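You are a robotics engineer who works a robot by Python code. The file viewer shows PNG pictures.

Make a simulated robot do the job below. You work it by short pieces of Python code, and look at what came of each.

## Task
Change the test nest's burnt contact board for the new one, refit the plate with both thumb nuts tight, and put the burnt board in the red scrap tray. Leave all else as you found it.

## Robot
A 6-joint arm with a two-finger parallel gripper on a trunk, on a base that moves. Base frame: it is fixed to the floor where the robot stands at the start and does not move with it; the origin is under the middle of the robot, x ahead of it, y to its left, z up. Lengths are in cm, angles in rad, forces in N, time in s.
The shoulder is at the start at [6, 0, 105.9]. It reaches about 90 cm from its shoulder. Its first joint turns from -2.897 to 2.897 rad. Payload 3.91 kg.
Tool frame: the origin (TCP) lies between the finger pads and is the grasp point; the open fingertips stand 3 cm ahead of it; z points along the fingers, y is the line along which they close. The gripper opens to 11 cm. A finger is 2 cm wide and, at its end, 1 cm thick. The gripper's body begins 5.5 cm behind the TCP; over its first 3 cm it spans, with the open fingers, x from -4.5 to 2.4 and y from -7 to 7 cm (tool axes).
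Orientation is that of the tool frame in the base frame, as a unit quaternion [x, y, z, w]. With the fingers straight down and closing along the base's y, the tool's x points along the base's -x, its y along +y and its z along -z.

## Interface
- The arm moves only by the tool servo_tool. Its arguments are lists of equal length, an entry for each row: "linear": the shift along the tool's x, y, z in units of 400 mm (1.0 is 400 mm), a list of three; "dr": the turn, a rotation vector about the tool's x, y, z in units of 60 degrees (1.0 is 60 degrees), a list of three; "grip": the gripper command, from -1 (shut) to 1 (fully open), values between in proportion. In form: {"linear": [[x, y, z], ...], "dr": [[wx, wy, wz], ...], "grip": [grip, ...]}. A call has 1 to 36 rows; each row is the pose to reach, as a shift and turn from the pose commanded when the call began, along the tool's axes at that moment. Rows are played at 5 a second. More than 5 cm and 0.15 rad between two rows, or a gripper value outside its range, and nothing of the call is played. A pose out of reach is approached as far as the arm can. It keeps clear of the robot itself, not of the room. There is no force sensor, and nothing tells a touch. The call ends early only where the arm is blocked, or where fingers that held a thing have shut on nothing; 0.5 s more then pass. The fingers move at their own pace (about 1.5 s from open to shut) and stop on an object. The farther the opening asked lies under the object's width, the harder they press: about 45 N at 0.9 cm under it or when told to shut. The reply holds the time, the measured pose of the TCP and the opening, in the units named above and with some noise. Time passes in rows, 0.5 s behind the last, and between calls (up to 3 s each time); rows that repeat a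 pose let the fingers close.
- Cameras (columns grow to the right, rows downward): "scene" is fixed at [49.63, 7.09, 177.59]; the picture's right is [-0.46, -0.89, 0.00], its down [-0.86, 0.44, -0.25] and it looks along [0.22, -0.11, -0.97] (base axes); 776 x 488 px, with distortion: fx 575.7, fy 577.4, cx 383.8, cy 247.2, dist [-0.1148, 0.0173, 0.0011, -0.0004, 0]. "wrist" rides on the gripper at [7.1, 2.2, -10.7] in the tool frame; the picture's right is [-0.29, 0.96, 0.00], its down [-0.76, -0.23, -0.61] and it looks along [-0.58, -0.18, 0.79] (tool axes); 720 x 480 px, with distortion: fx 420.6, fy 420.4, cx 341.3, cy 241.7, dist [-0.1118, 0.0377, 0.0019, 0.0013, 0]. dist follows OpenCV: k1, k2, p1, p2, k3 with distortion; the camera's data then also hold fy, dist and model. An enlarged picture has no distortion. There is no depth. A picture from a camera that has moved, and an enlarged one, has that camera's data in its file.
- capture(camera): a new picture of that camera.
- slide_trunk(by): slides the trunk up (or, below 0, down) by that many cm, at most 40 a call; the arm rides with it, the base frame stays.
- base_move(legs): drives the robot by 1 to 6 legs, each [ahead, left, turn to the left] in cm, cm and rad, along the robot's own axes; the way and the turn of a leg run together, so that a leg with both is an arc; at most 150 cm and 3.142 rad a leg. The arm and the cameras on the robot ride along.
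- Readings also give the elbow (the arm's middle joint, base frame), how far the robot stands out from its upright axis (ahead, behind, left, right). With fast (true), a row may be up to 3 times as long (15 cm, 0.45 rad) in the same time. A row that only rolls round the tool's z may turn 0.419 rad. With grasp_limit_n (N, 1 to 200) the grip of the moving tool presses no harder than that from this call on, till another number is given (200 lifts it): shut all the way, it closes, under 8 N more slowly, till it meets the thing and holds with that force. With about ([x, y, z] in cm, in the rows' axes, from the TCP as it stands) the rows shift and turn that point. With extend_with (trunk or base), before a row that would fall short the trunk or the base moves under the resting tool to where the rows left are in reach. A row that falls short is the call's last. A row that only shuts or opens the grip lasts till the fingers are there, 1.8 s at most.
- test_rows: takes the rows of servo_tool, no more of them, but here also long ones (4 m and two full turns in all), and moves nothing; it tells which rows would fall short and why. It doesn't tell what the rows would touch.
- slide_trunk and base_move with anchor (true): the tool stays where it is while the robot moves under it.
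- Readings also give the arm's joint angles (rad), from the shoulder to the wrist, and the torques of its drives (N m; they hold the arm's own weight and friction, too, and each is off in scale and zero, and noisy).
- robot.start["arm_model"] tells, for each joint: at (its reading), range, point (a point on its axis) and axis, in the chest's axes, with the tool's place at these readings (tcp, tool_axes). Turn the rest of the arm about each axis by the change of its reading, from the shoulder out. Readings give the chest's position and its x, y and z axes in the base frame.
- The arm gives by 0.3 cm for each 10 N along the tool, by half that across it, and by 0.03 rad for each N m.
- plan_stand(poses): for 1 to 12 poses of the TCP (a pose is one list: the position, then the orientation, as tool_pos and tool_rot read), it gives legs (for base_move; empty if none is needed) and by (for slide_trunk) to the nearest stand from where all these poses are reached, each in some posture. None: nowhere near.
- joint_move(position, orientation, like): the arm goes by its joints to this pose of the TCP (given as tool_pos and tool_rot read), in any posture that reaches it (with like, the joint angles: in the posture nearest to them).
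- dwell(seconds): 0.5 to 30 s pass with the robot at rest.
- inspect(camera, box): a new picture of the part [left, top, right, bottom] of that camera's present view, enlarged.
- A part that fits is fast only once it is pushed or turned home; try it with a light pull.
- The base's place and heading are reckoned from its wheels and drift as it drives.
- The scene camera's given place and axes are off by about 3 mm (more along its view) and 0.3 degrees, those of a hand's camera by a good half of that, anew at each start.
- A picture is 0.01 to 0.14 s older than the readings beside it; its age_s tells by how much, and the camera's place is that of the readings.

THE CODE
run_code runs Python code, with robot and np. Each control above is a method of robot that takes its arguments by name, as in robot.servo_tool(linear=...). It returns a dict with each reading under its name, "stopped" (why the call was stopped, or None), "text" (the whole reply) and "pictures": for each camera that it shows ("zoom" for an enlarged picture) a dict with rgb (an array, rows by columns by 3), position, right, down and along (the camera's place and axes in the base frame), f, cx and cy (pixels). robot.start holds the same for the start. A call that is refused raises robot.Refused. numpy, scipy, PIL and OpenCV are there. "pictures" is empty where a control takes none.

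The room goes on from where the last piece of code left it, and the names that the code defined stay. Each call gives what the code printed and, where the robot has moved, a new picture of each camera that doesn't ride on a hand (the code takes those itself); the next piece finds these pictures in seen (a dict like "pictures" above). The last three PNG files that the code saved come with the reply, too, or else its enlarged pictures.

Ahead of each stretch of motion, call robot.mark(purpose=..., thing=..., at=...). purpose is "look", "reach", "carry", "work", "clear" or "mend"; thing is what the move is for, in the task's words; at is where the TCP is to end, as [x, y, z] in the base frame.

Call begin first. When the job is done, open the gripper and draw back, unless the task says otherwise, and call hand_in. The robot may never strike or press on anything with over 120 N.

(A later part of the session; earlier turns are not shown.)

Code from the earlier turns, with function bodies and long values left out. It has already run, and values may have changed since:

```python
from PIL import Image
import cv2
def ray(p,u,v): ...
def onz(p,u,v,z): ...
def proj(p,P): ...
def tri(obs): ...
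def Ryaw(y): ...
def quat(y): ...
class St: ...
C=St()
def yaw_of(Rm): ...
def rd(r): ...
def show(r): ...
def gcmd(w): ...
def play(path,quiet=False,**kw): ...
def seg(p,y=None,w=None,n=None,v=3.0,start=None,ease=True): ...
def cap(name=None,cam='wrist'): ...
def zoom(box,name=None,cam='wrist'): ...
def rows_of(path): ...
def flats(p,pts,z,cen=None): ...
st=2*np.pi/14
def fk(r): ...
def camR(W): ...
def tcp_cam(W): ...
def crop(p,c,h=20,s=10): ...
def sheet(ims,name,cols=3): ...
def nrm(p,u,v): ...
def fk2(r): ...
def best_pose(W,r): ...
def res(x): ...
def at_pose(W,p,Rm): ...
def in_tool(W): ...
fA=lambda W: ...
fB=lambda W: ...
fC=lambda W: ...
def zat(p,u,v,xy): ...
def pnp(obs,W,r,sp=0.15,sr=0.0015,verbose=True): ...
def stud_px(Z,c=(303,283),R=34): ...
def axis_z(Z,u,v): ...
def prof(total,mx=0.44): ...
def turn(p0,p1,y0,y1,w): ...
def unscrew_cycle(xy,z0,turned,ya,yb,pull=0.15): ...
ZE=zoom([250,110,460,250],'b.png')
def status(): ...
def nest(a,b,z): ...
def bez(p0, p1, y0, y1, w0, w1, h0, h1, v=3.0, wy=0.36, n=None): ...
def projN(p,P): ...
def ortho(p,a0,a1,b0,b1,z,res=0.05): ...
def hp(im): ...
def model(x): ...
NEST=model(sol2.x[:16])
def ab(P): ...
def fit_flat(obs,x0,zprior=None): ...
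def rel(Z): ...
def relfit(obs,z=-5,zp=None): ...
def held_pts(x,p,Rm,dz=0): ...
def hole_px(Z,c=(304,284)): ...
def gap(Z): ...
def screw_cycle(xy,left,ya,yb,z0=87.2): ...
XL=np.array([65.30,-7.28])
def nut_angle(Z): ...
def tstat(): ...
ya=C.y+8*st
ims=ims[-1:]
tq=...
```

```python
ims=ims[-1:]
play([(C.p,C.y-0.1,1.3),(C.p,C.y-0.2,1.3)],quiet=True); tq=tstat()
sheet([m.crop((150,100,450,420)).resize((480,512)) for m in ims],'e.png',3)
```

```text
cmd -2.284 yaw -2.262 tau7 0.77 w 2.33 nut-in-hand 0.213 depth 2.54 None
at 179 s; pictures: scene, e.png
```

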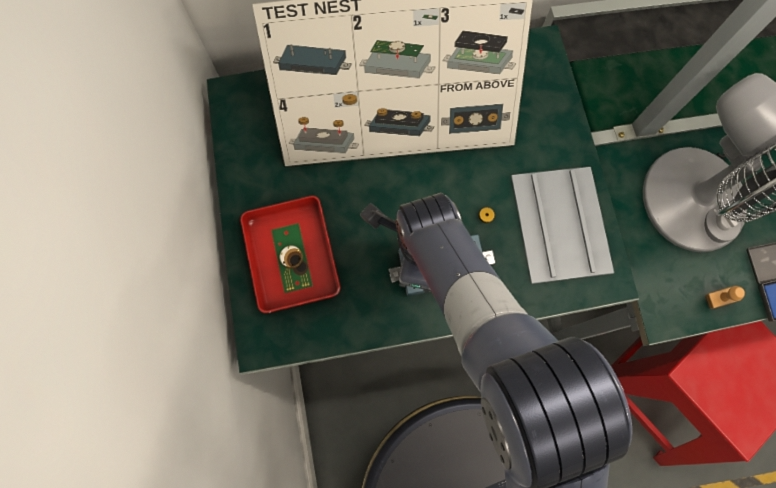

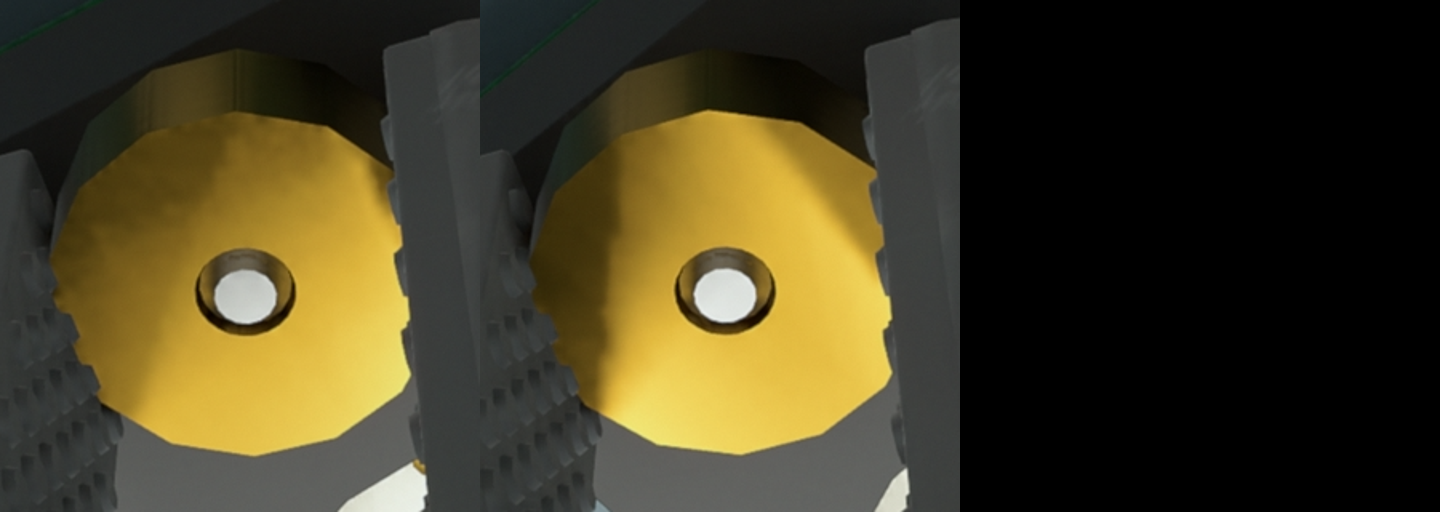

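```python
ims=ims[-1:]
a0=0.213
for i in range(3):
    play([(C.p,C.y-0.1,1.3),(C.p,C.y-0.2,1.3)],quiet=True); tq=tstat()
    Z=dict(ZE);Z['rgb']=np.array(ims[-1]); a1=nut_angle(Z); slip=(a0-a1+0.08)%st-0.08; a0=a1; print('slip',slip)
    if slip>0.1 or tq>1.0 or C.r['stopped']: break
sheet([m.crop((150,100,450,420)).resize((390,416)) for m in ims],'f.png',4)
```

```text
cmd -2.484 yaw -2.467 tau7 0.53 w 2.46 nut-in-hand 0.020 depth 2.71 None
slip 0.19325988944070943
at 180 s; pictures: scene, f.png
```

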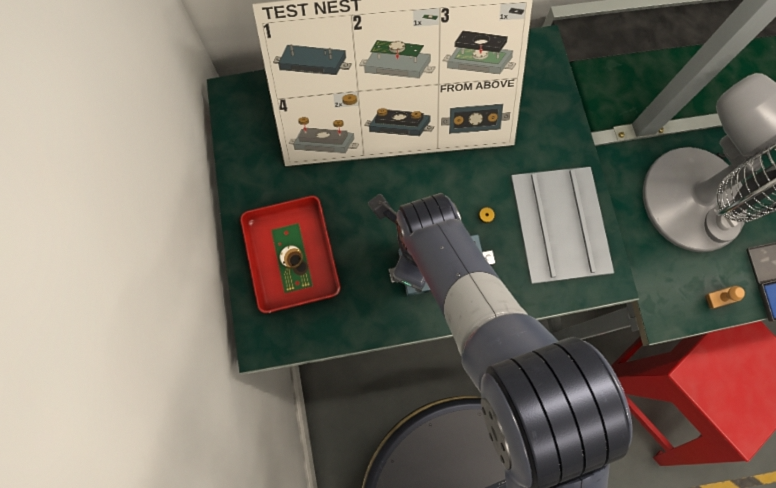

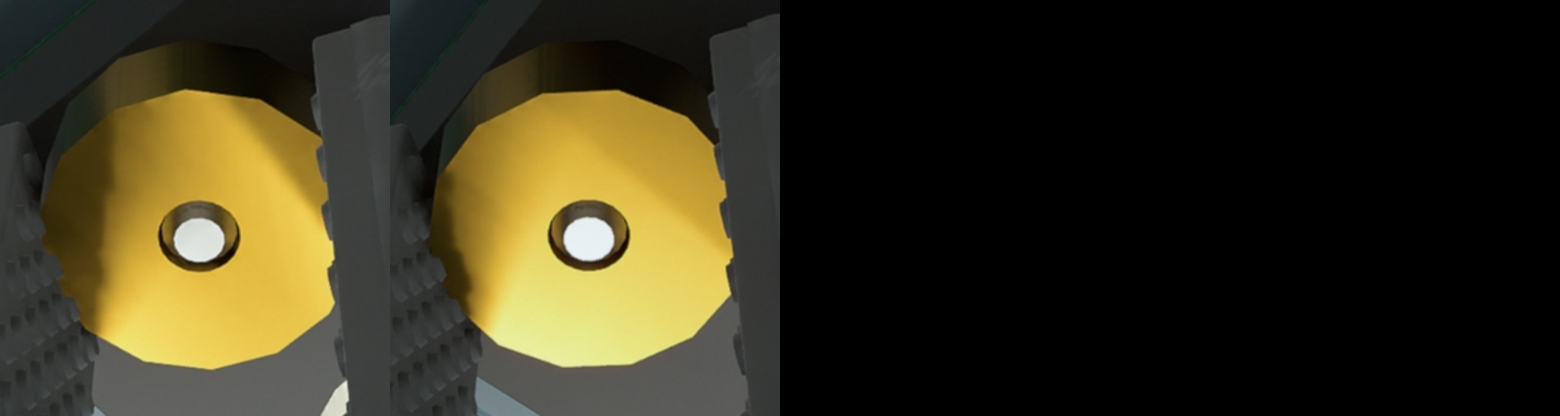

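```python
B=C.p.copy(); y=C.y
robot.mark(purpose='clear',thing='left thumb nut',at=[float(a) for a in B+[0,0,2.2]])
r=play([(B,y,3.8),(B,y,3.8),(B+[0,0,0.8],y,3.8),(B+[0,0,2.2],y,3.8)])
Z_=zoom([250,90,460,230],'g.png')
NR_=np.array([68.39,-22.92,83.2]); ynr=-0.14
robot.mark(purpose='reach',thing='right thumb nut',at=[float(a) for a in NR_])
path=bez(C.p,NR_+[0,0,2.2],y,ynr,3.8,3.8,2.5,6,wy=0.3)+[(NR_+[0,0,h],ynr,3.8) for h in (1.1,0.3,0,0)]+[(NR_,ynr,1.4)]
print([np.round(ab(a[0]),1).tolist() for a in path])
r=play(path,fast=True)
Zn=zoom([250,110,460,250],'h.png'); print(hole_px(Zn))
```

```text
t 181.6 pos [65.39 -7.32 89.33] err [ 0.09   -0.04   -0.0791] yaw -2.488 err -0.004 z [-0.0019 -0.0006 -1.    ] w 3.85 stop None
   q [0.15, 0.801, 0.0, 1.445, -0.002, 0.897, 2.339] tau [0.45, -18.78, 0.27, -6.0, -0.02, 0.04, -0.12]
[[-3.8, 0.5, 90.3], [-2.3, 1.3, 90.7], [-0.6, 2.2, 90.8], [1.3, 3.2, 90.7], [3.2, 4.2, 90.4], [5.2, 5.2, 89.9], [6.9, 6.1, 89.1], [8.4, 6.9, 88.0], [9.3, 7.3, 86.7], [9.5, 7.5, 85.4], [9.5, 7.5, 84.3], [9.5, 7.5, 83.5], [9.5, 7.5, 83.2], [9.5, 7.5, 83.2], [9.5, 7.5, 83.2]]
t 185.0 pos [ 68.29 -23.05  83.05] err [-0.1  -0.13 -0.15] yaw -0.140 err -0.000 z [-0.0019  0.0021 -1.    ] w 2.3 stop None
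   q [0.426, 1.07, 0.0, 1.133, 0.003, 0.941, -0.286] tau [0.81, -23.05, 0.13, -5.94, -0.01, 0.02, -0.14]
[302.5497 287.5684]
at 185 s; pictures: scene, g.png, h.png
```

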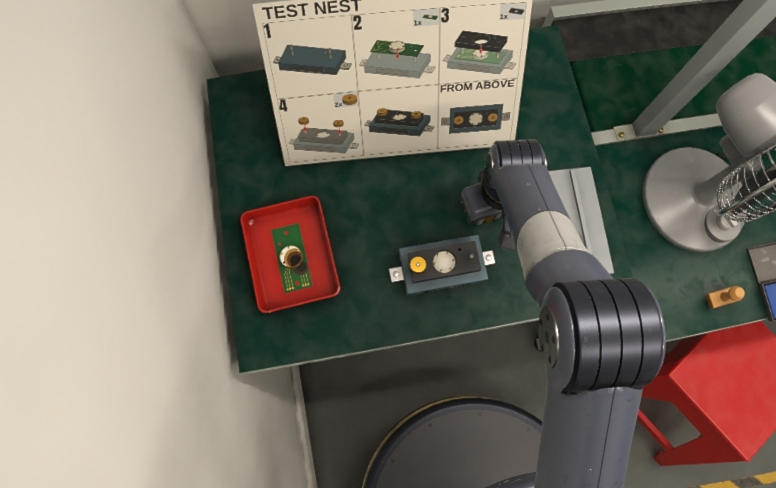

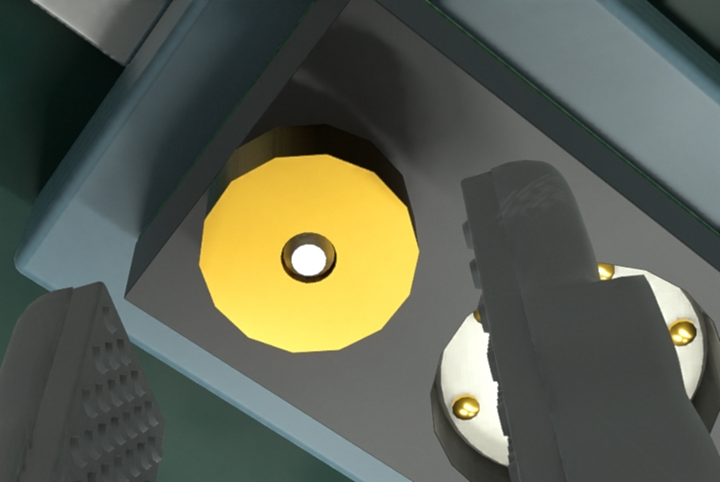

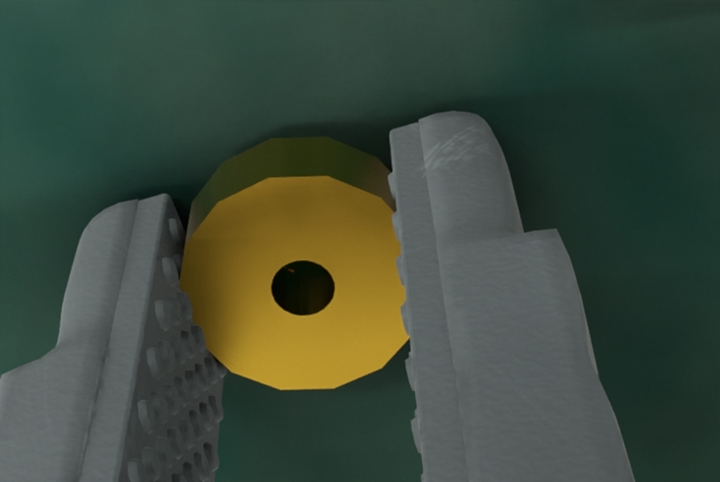

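```python
HR=np.r_[62.67,-16.08,88.82]
robot.mark(purpose='carry',thing='right thumb nut',at=[62.67,-16.08,87.5])
up=C.p+[0,0,2]
path=[(C.p+[0,0,0.6],ynr,1.4),(up,ynr,1.4)]+bez(up,HR+[0,0,0.7],ynr,2.56,1.4,1.4,6.5,1.5)+[(HR+[0,0,0.2],2.56,1.4),(HR,2.56,1.4)]
r=play(path,fast=True); r2=r
W2_=cap('a.png'); Z2a=zoom([270,20,480,160],'b.png'); Z2b=zoom([150,140,390,300],'c.png'); Zn=zoom([250,110,460,250]); print(hole_px(Zn))
```

```text
t 188.0 pos [ 62.54 -16.02  88.64] err [-0.13  0.06 -0.18] yaw 2.558 err -0.002 z [-0.0019  0.0006 -1.    ] w 2.3 stop None
   q [0.342, 0.805, 0.0, 1.468, -0.002, 0.871, -2.899] tau [0.41, -19.21, 0.18, -5.78, -0.08, -0.06, -0.11]
[302.4382 287.4363]
at 188 s; pictures: scene, a.png, b.png, c.png
```

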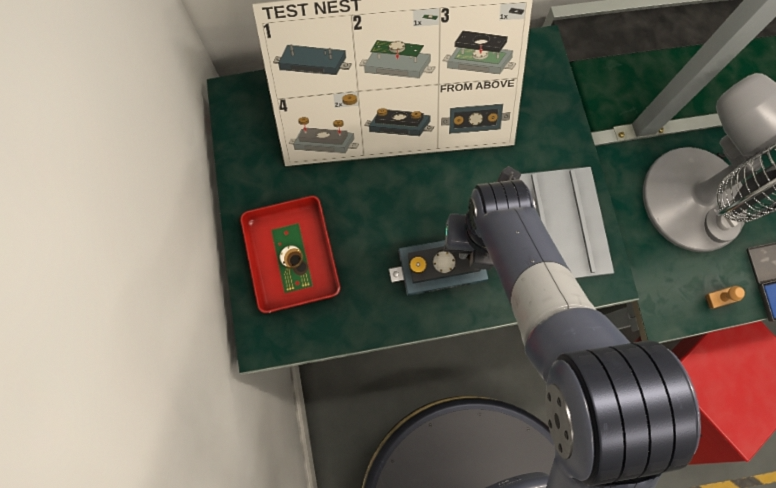

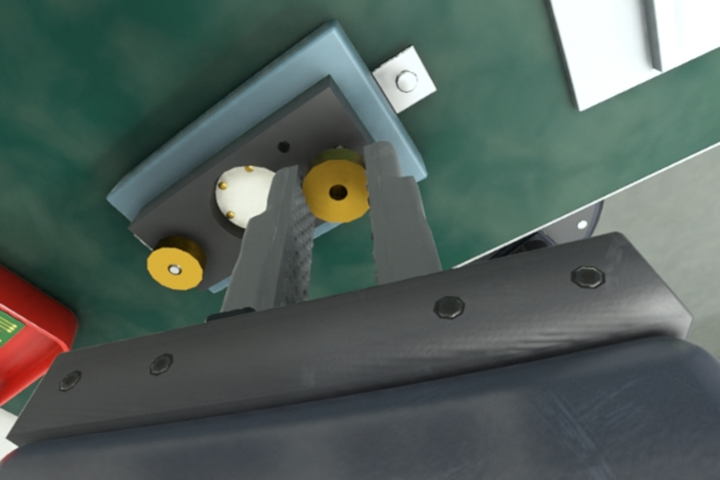

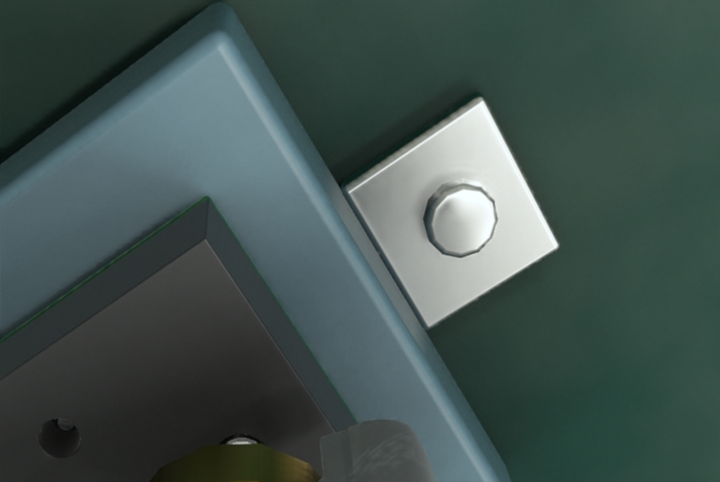

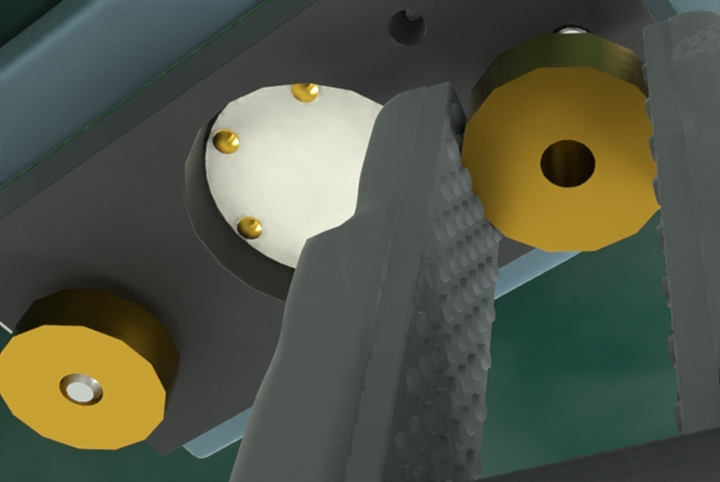

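```python
p2,R2=pnp([('sL',Z2b,79.5,391.5),('tF',Z2a,482,96),('tN',Z2a,560,247),('pin',Z2a,65.5,420.5)],W2_,r2)
s_=R2.T@(NEST['sR']-p2); n_=onz(in_tool(Zn),*hole_px(Zn),1.97); print(s_,n_)
d=(s_-n_)*[1,1,0]
if np.linalg.norm(d)<0.25:
    xy=(C.p+C.R@d*0.8)[:2]
    r=play([(np.r_[xy,z],2.56,1.4) for z in (88.7,88.45,88.15)])
    if r['joint torques'][1]<-17.5:
        r=play([(np.r_[xy,z],2.56,1.4) for z in (87.8,87.55,87.42)])
    Z_=zoom([250,110,460,250],'b.png'); print(gap(Z_))
```

```text
pnp [ 62.6215 -15.9756  88.8027] vs cmd [-0.0485  0.1044 -0.0173] yaw 2.5604 z [-0.0015  0.0007 -1.    ] res [ 0.1  0.1  1.1  0.1 -0.6  0.9 -0.1  0.  -0.3 -0.6 -0.3 -0.5  0.5  1.1]
[0.0749 0.0842 3.5002] [-0.0082  0.0031  1.97  ]
t 189.0 pos [ 62.68 -16.07  88.1 ] err [-0.01    0.1008 -0.05  ] yaw 2.558 err -0.002 z [-0.0038  0.0012 -1.    ] w 2.3 stop None
   q [0.344, 0.82, 0.0, 1.464, 0.0, 0.86, -2.901] tau [1.15, -19.38, 0.2, -6.48, 0.0, -0.22, -0.22]
t 189.8 pos [ 62.58 -16.09  87.45] err [-0.11    0.0808  0.03  ] yaw 2.558 err -0.002 z [-0.0033  0.0031 -1.    ] w 2.3 stop None
   q [0.346, 0.831, 0.0, 1.466, 0.002, 0.846, -2.904] tau [2.46, -18.53, 0.27, -6.66, -0.45, -0.64, -0.22]
(array([302.707 , 287.5133]), array([ -0.135 , -13.8531]), np.float64(-0.5132610335065806))
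at 190 s; pictures: scene, b.png
```

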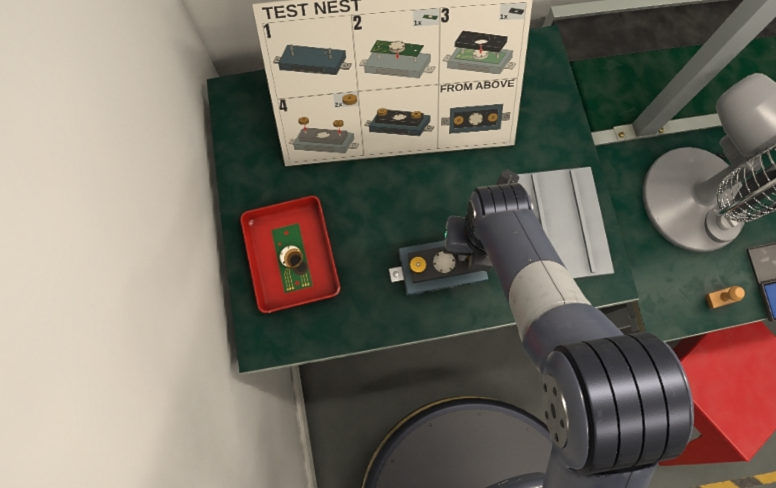

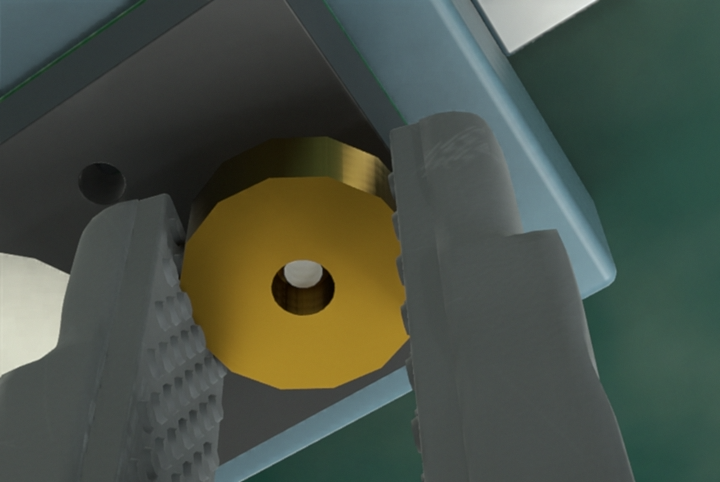

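```python
XR=np.array([62.64,-16.06]); S=7*np.pi/4
robot.mark(purpose='work',thing='right thumb nut',at=[62.64,-16.06,87.2])
r=play(turn(np.r_[0.5*(XR+C.p[:2]),87.38],np.r_[XR,87.33],2.56,2.56-S,1.4),fast=True)
ims=[]; ts,dz,Z=status(); g=gap(Z); print(g)
left=4.03-0.875
if g[2]>2:
    for i in range(3):
        left=screw_cycle(XR,left,2.56,2.56-S)
        ts,dz,Z=status(); print('left',left,gap(Z),nut_angle(Z))
        if C.r['stopped'] or abs(C.r['joint torques'][6]+0.16)>0.2: break
sheet(ims,'a.png',2)
```

```text
t 193.0 pos [ 62.75 -16.16  87.49] err [ 0.11 -0.1   0.16] yaw -2.935 err 0.002 z [ 0.  0. -1.] w 2.3 stop None
   q [0.344, 0.833, 0.0, 1.468, -0.002, 0.843, 2.594] tau [-0.08, -18.59, 0.43, -4.41, 0.23, 0.11, -0.12]
   stud (array([302.9087, 274.5721]), np.int32(1019), np.int32(291)) fk dz 0.067 tau sum -23.00
(array([302.7509, 287.5091]), array([  0.113 , -11.6999]), np.float64(3.490893168616367))
t 200.3 pos [ 62.72 -16.16  87.54] err [ 0.08  -0.1    0.112] yaw -2.939 err -0.001 z [-0.0038 -0.0024 -1.    ] w 2.3 stop None
   q [0.342, 0.831, 0.0, 1.47, -0.003, 0.843, 2.599] tau [0.07, -20.12, 0.28, -6.87, 0.21, -0.34, -0.13]
   stud (array([302.3819, 271.9761]), np.int32(961), np.int32(288)) fk dz 0.026 tau sum -26.99
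left 2.279974193254475 (array([302.3301, 279.0291]), array([-0.0212, -8.2071]), np.float64(8.970940082563857)) 0.16161492707751587
t 207.6 pos [ 62.7  -16.17  87.48] err [ 0.06   -0.11    0.1395] yaw -2.941 err -0.003 z [-0.002  -0.0002 -1.    ] w 2.3 stop None
   q [0.346, 0.831, 0.0, 1.471, 0.0, 0.84, 2.597] tau [1.61, -18.46, 0.43, -4.66, -0.16, 0.24, -0.11]
   stud (array([301.7044, 272.748 ]), np.int32(1008), np.int32(290)) fk dz 0.091 tau sum -23.12
left 1.4049483865089492 (array([301.5795, 276.0821]), array([ 0.0023, -3.9718]), np.float64(13.917936517449164)) -0.17564726557270377
t 214.6 pos [ 62.7  -16.19  87.43] err [ 0.06  -0.13   0.177] yaw -2.937 err 0.001 z [-0.0022  0.0018 -1.    ] w 2.3 stop None
   q [0.344, 0.834, 0.0, 1.468, 0.0, 0.841, 2.595] tau [0.29, -17.92, 0.46, -4.52, 0.23, 0.22, -0.12]
   stud (array([302.6857, 278.8196]), np.int32(1031), np.int32(296)) fk dz 0.092 tau sum -22.44
left 0.5299225797634235 (array([302.7484, 278.7192]), array([-0.084 ,  0.0564]), np.float64(17.280760956618394)) -0.05703939906532169
at 215 s; pictures: scene, a.png
```

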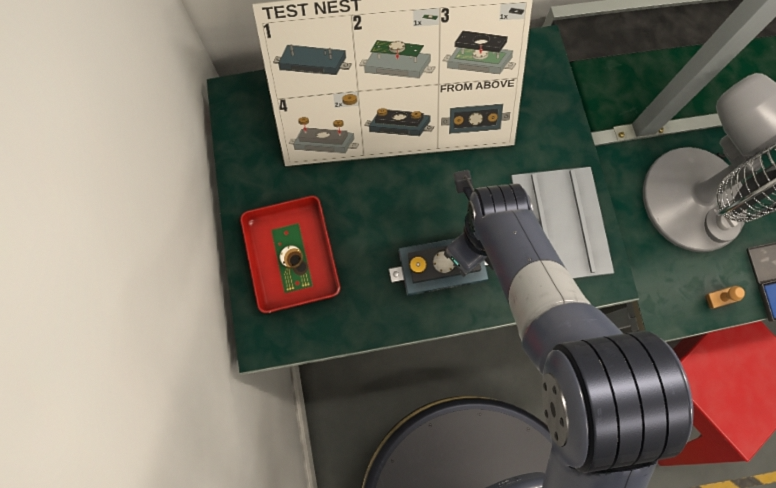

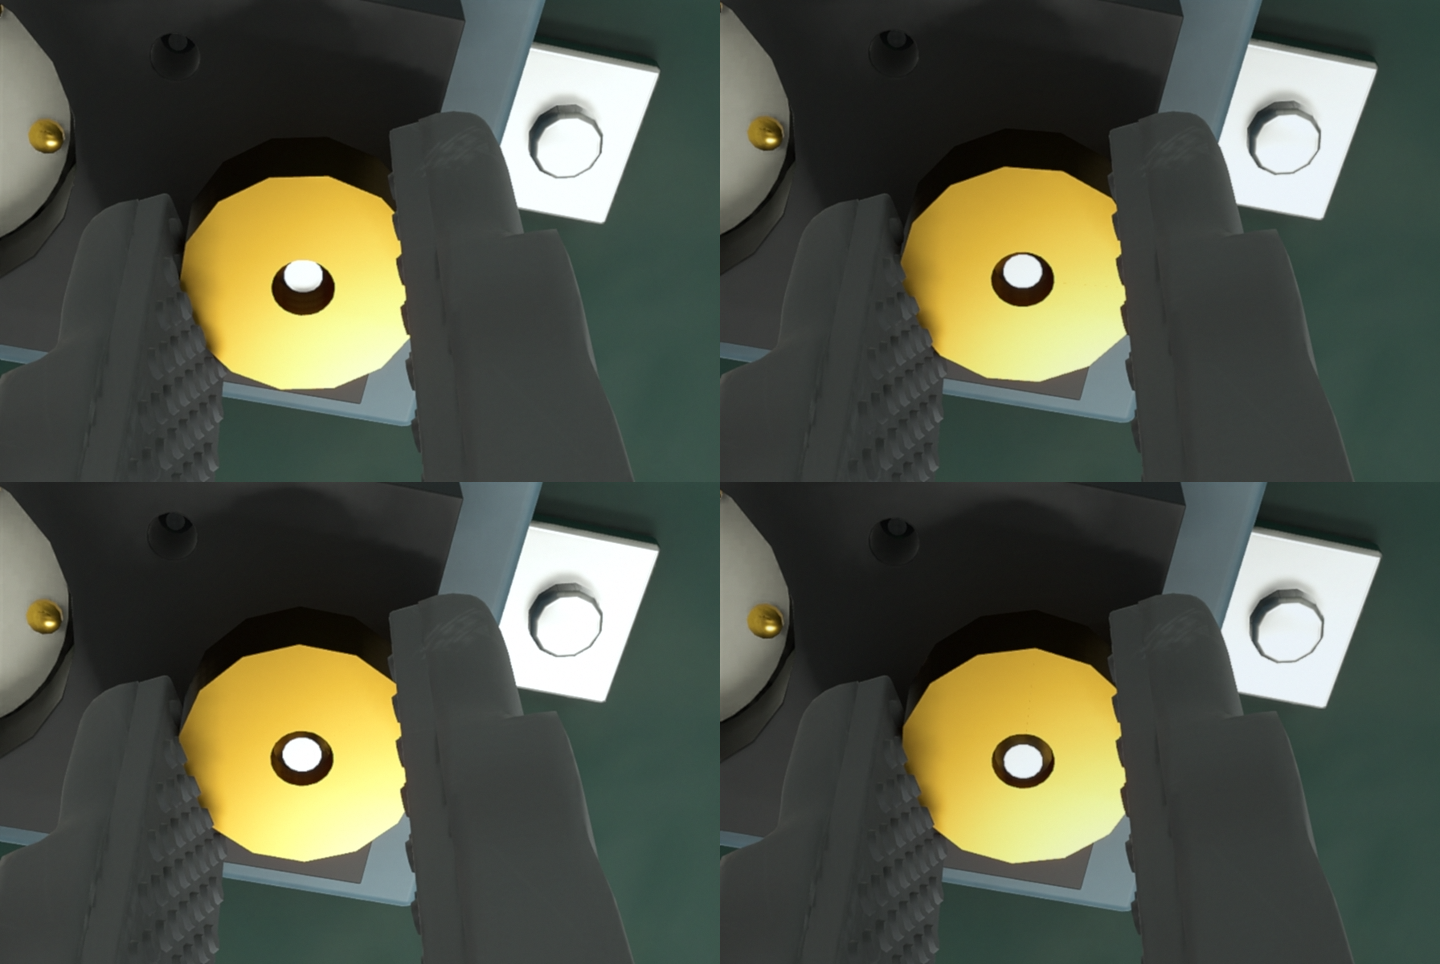

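```python
ya=C.y+6*np.pi/4; A=np.r_[XR,87.27]; B=np.r_[XR,87.24]
path=[(C.p,C.y,3.7)]+turn(C.p,A,C.y,ya,3.7)+[(A,ya,3.7),(A,ya,1.3)]+turn(A,B,ya,ya-3.3,1.3)+[(B,ya-3.3-d,1.3) for d in (0.18,0.33,0.46,0.56)]
play(path,fast=True); ims=[]; tq=tstat()
def lastang():
    Z=dict(ZE);Z['rgb']=np.array(ims[-1]); return nut_angle(Z)
a0=lastang()
for i in range(4):
    if C.r['stopped'] or C.y<-3.1: break
    play([(C.p,C.y-0.09,1.3),(C.p,C.y-0.18,1.3)],quiet=True); tq=tstat()
    a1=lastang(); slip=(a0-a1+0.08)%st-0.08; a0=a1; print('slip',slip)
    if slip>0.1 or tq>1.0: break
sheet([m.crop((150,100,450,420)).resize((390,416)) for m in ims],'i.png',4)
```

```text
t 221.2 pos [ 62.55 -16.18  87.39] err [-0.09 -0.12  0.15] yaw -2.067 err 0.019 z [-0.0017 -0.001  -1.    ] w 2.34 stop None
   q [0.342, 0.834, 0.0, 1.471, -0.003, 0.836, 1.726] tau [0.94, -20.42, 0.14, -5.93, 0.51, 0.3, 0.47]
cmd -2.085 yaw -2.067 tau7 0.63 w 2.34 nut-in-hand 0.132 depth 2.50 None
cmd -2.265 yaw -2.242 tau7 0.76 w 2.35 nut-in-hand 0.070 depth 2.39 None
slip 0.06213100970286596
cmd -2.445 yaw -2.433 tau7 0.41 w 2.45 nut-in-hand -0.109 depth 2.69 None
slip 0.1788634745519304
at 223 s; pictures: scene, i.png
```

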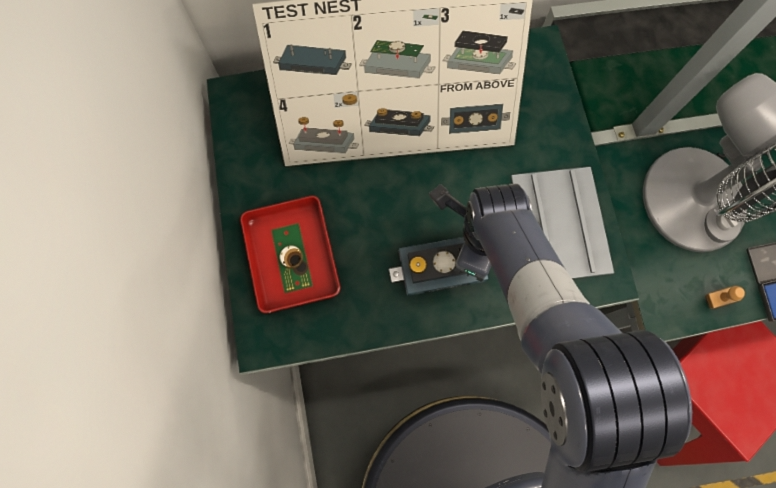

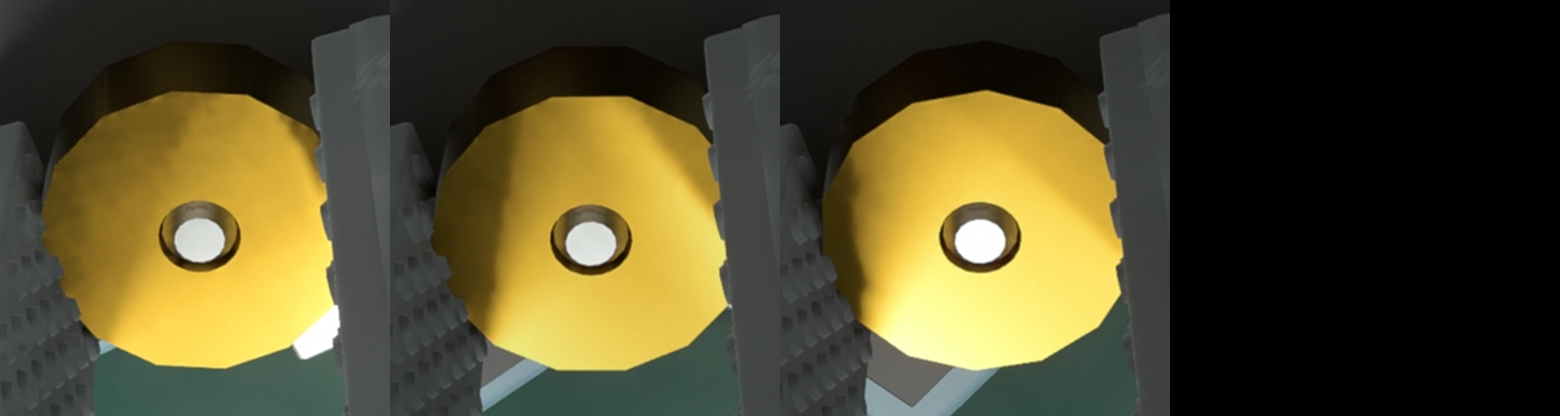

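```python
B=C.p.copy(); y=C.y; END=np.array([47.,-25,102])
robot.mark(purpose='clear',thing='right thumb nut',at=[47,-25,102])
r=play([(B,y,3.8),(B,y,3.8),(B+[0,0,0.8],y,3.8),(B+[0,0,3],y,4.2)]+bez(B+[0,0,3],END,y,-1.2,4.2,11,6,0,v=3.5,wy=0.2),fast=True)
zoom([378,220,508,305],'j.png',cam='scene'); zoom([200,185,400,320],'k.png',cam='scene')
```

```text
t 226.7 pos [ 46.97 -25.21 102.21] err [-0.03 -0.21  0.21] yaw -1.198 err 0.002 z [ 0.0005 -0.0028 -1.    ] w 11.0 stop None
   q [0.705, 0.368, 0.0, 1.688, -0.002, 1.084, 0.496] tau [0.39, -12.47, 0.18, -6.65, 0.0, -0.03, -0.12]
at 227 s; pictures: scene, j.png, k.png
```

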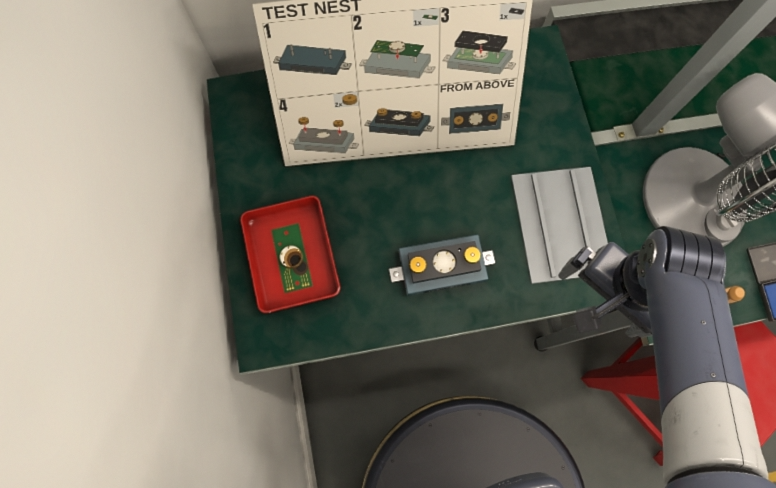

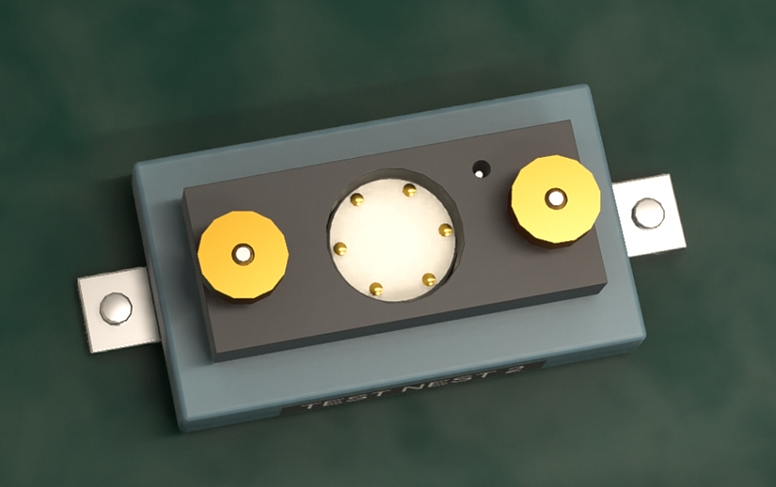

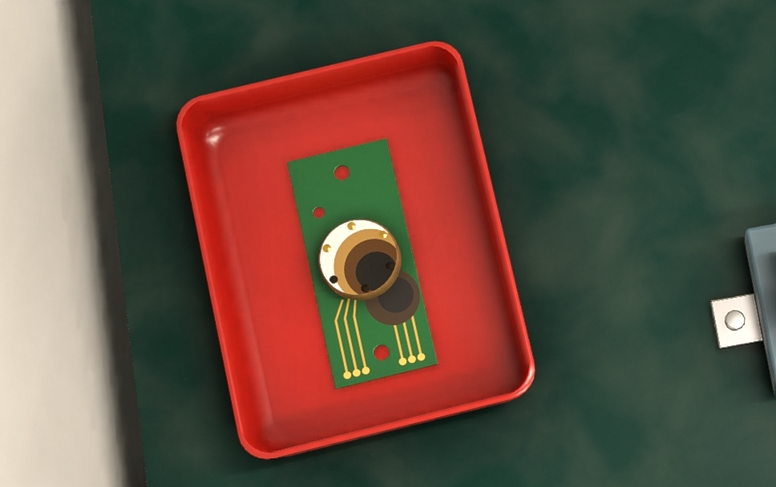

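Request:
hand_in()

```text
Handed in.
```

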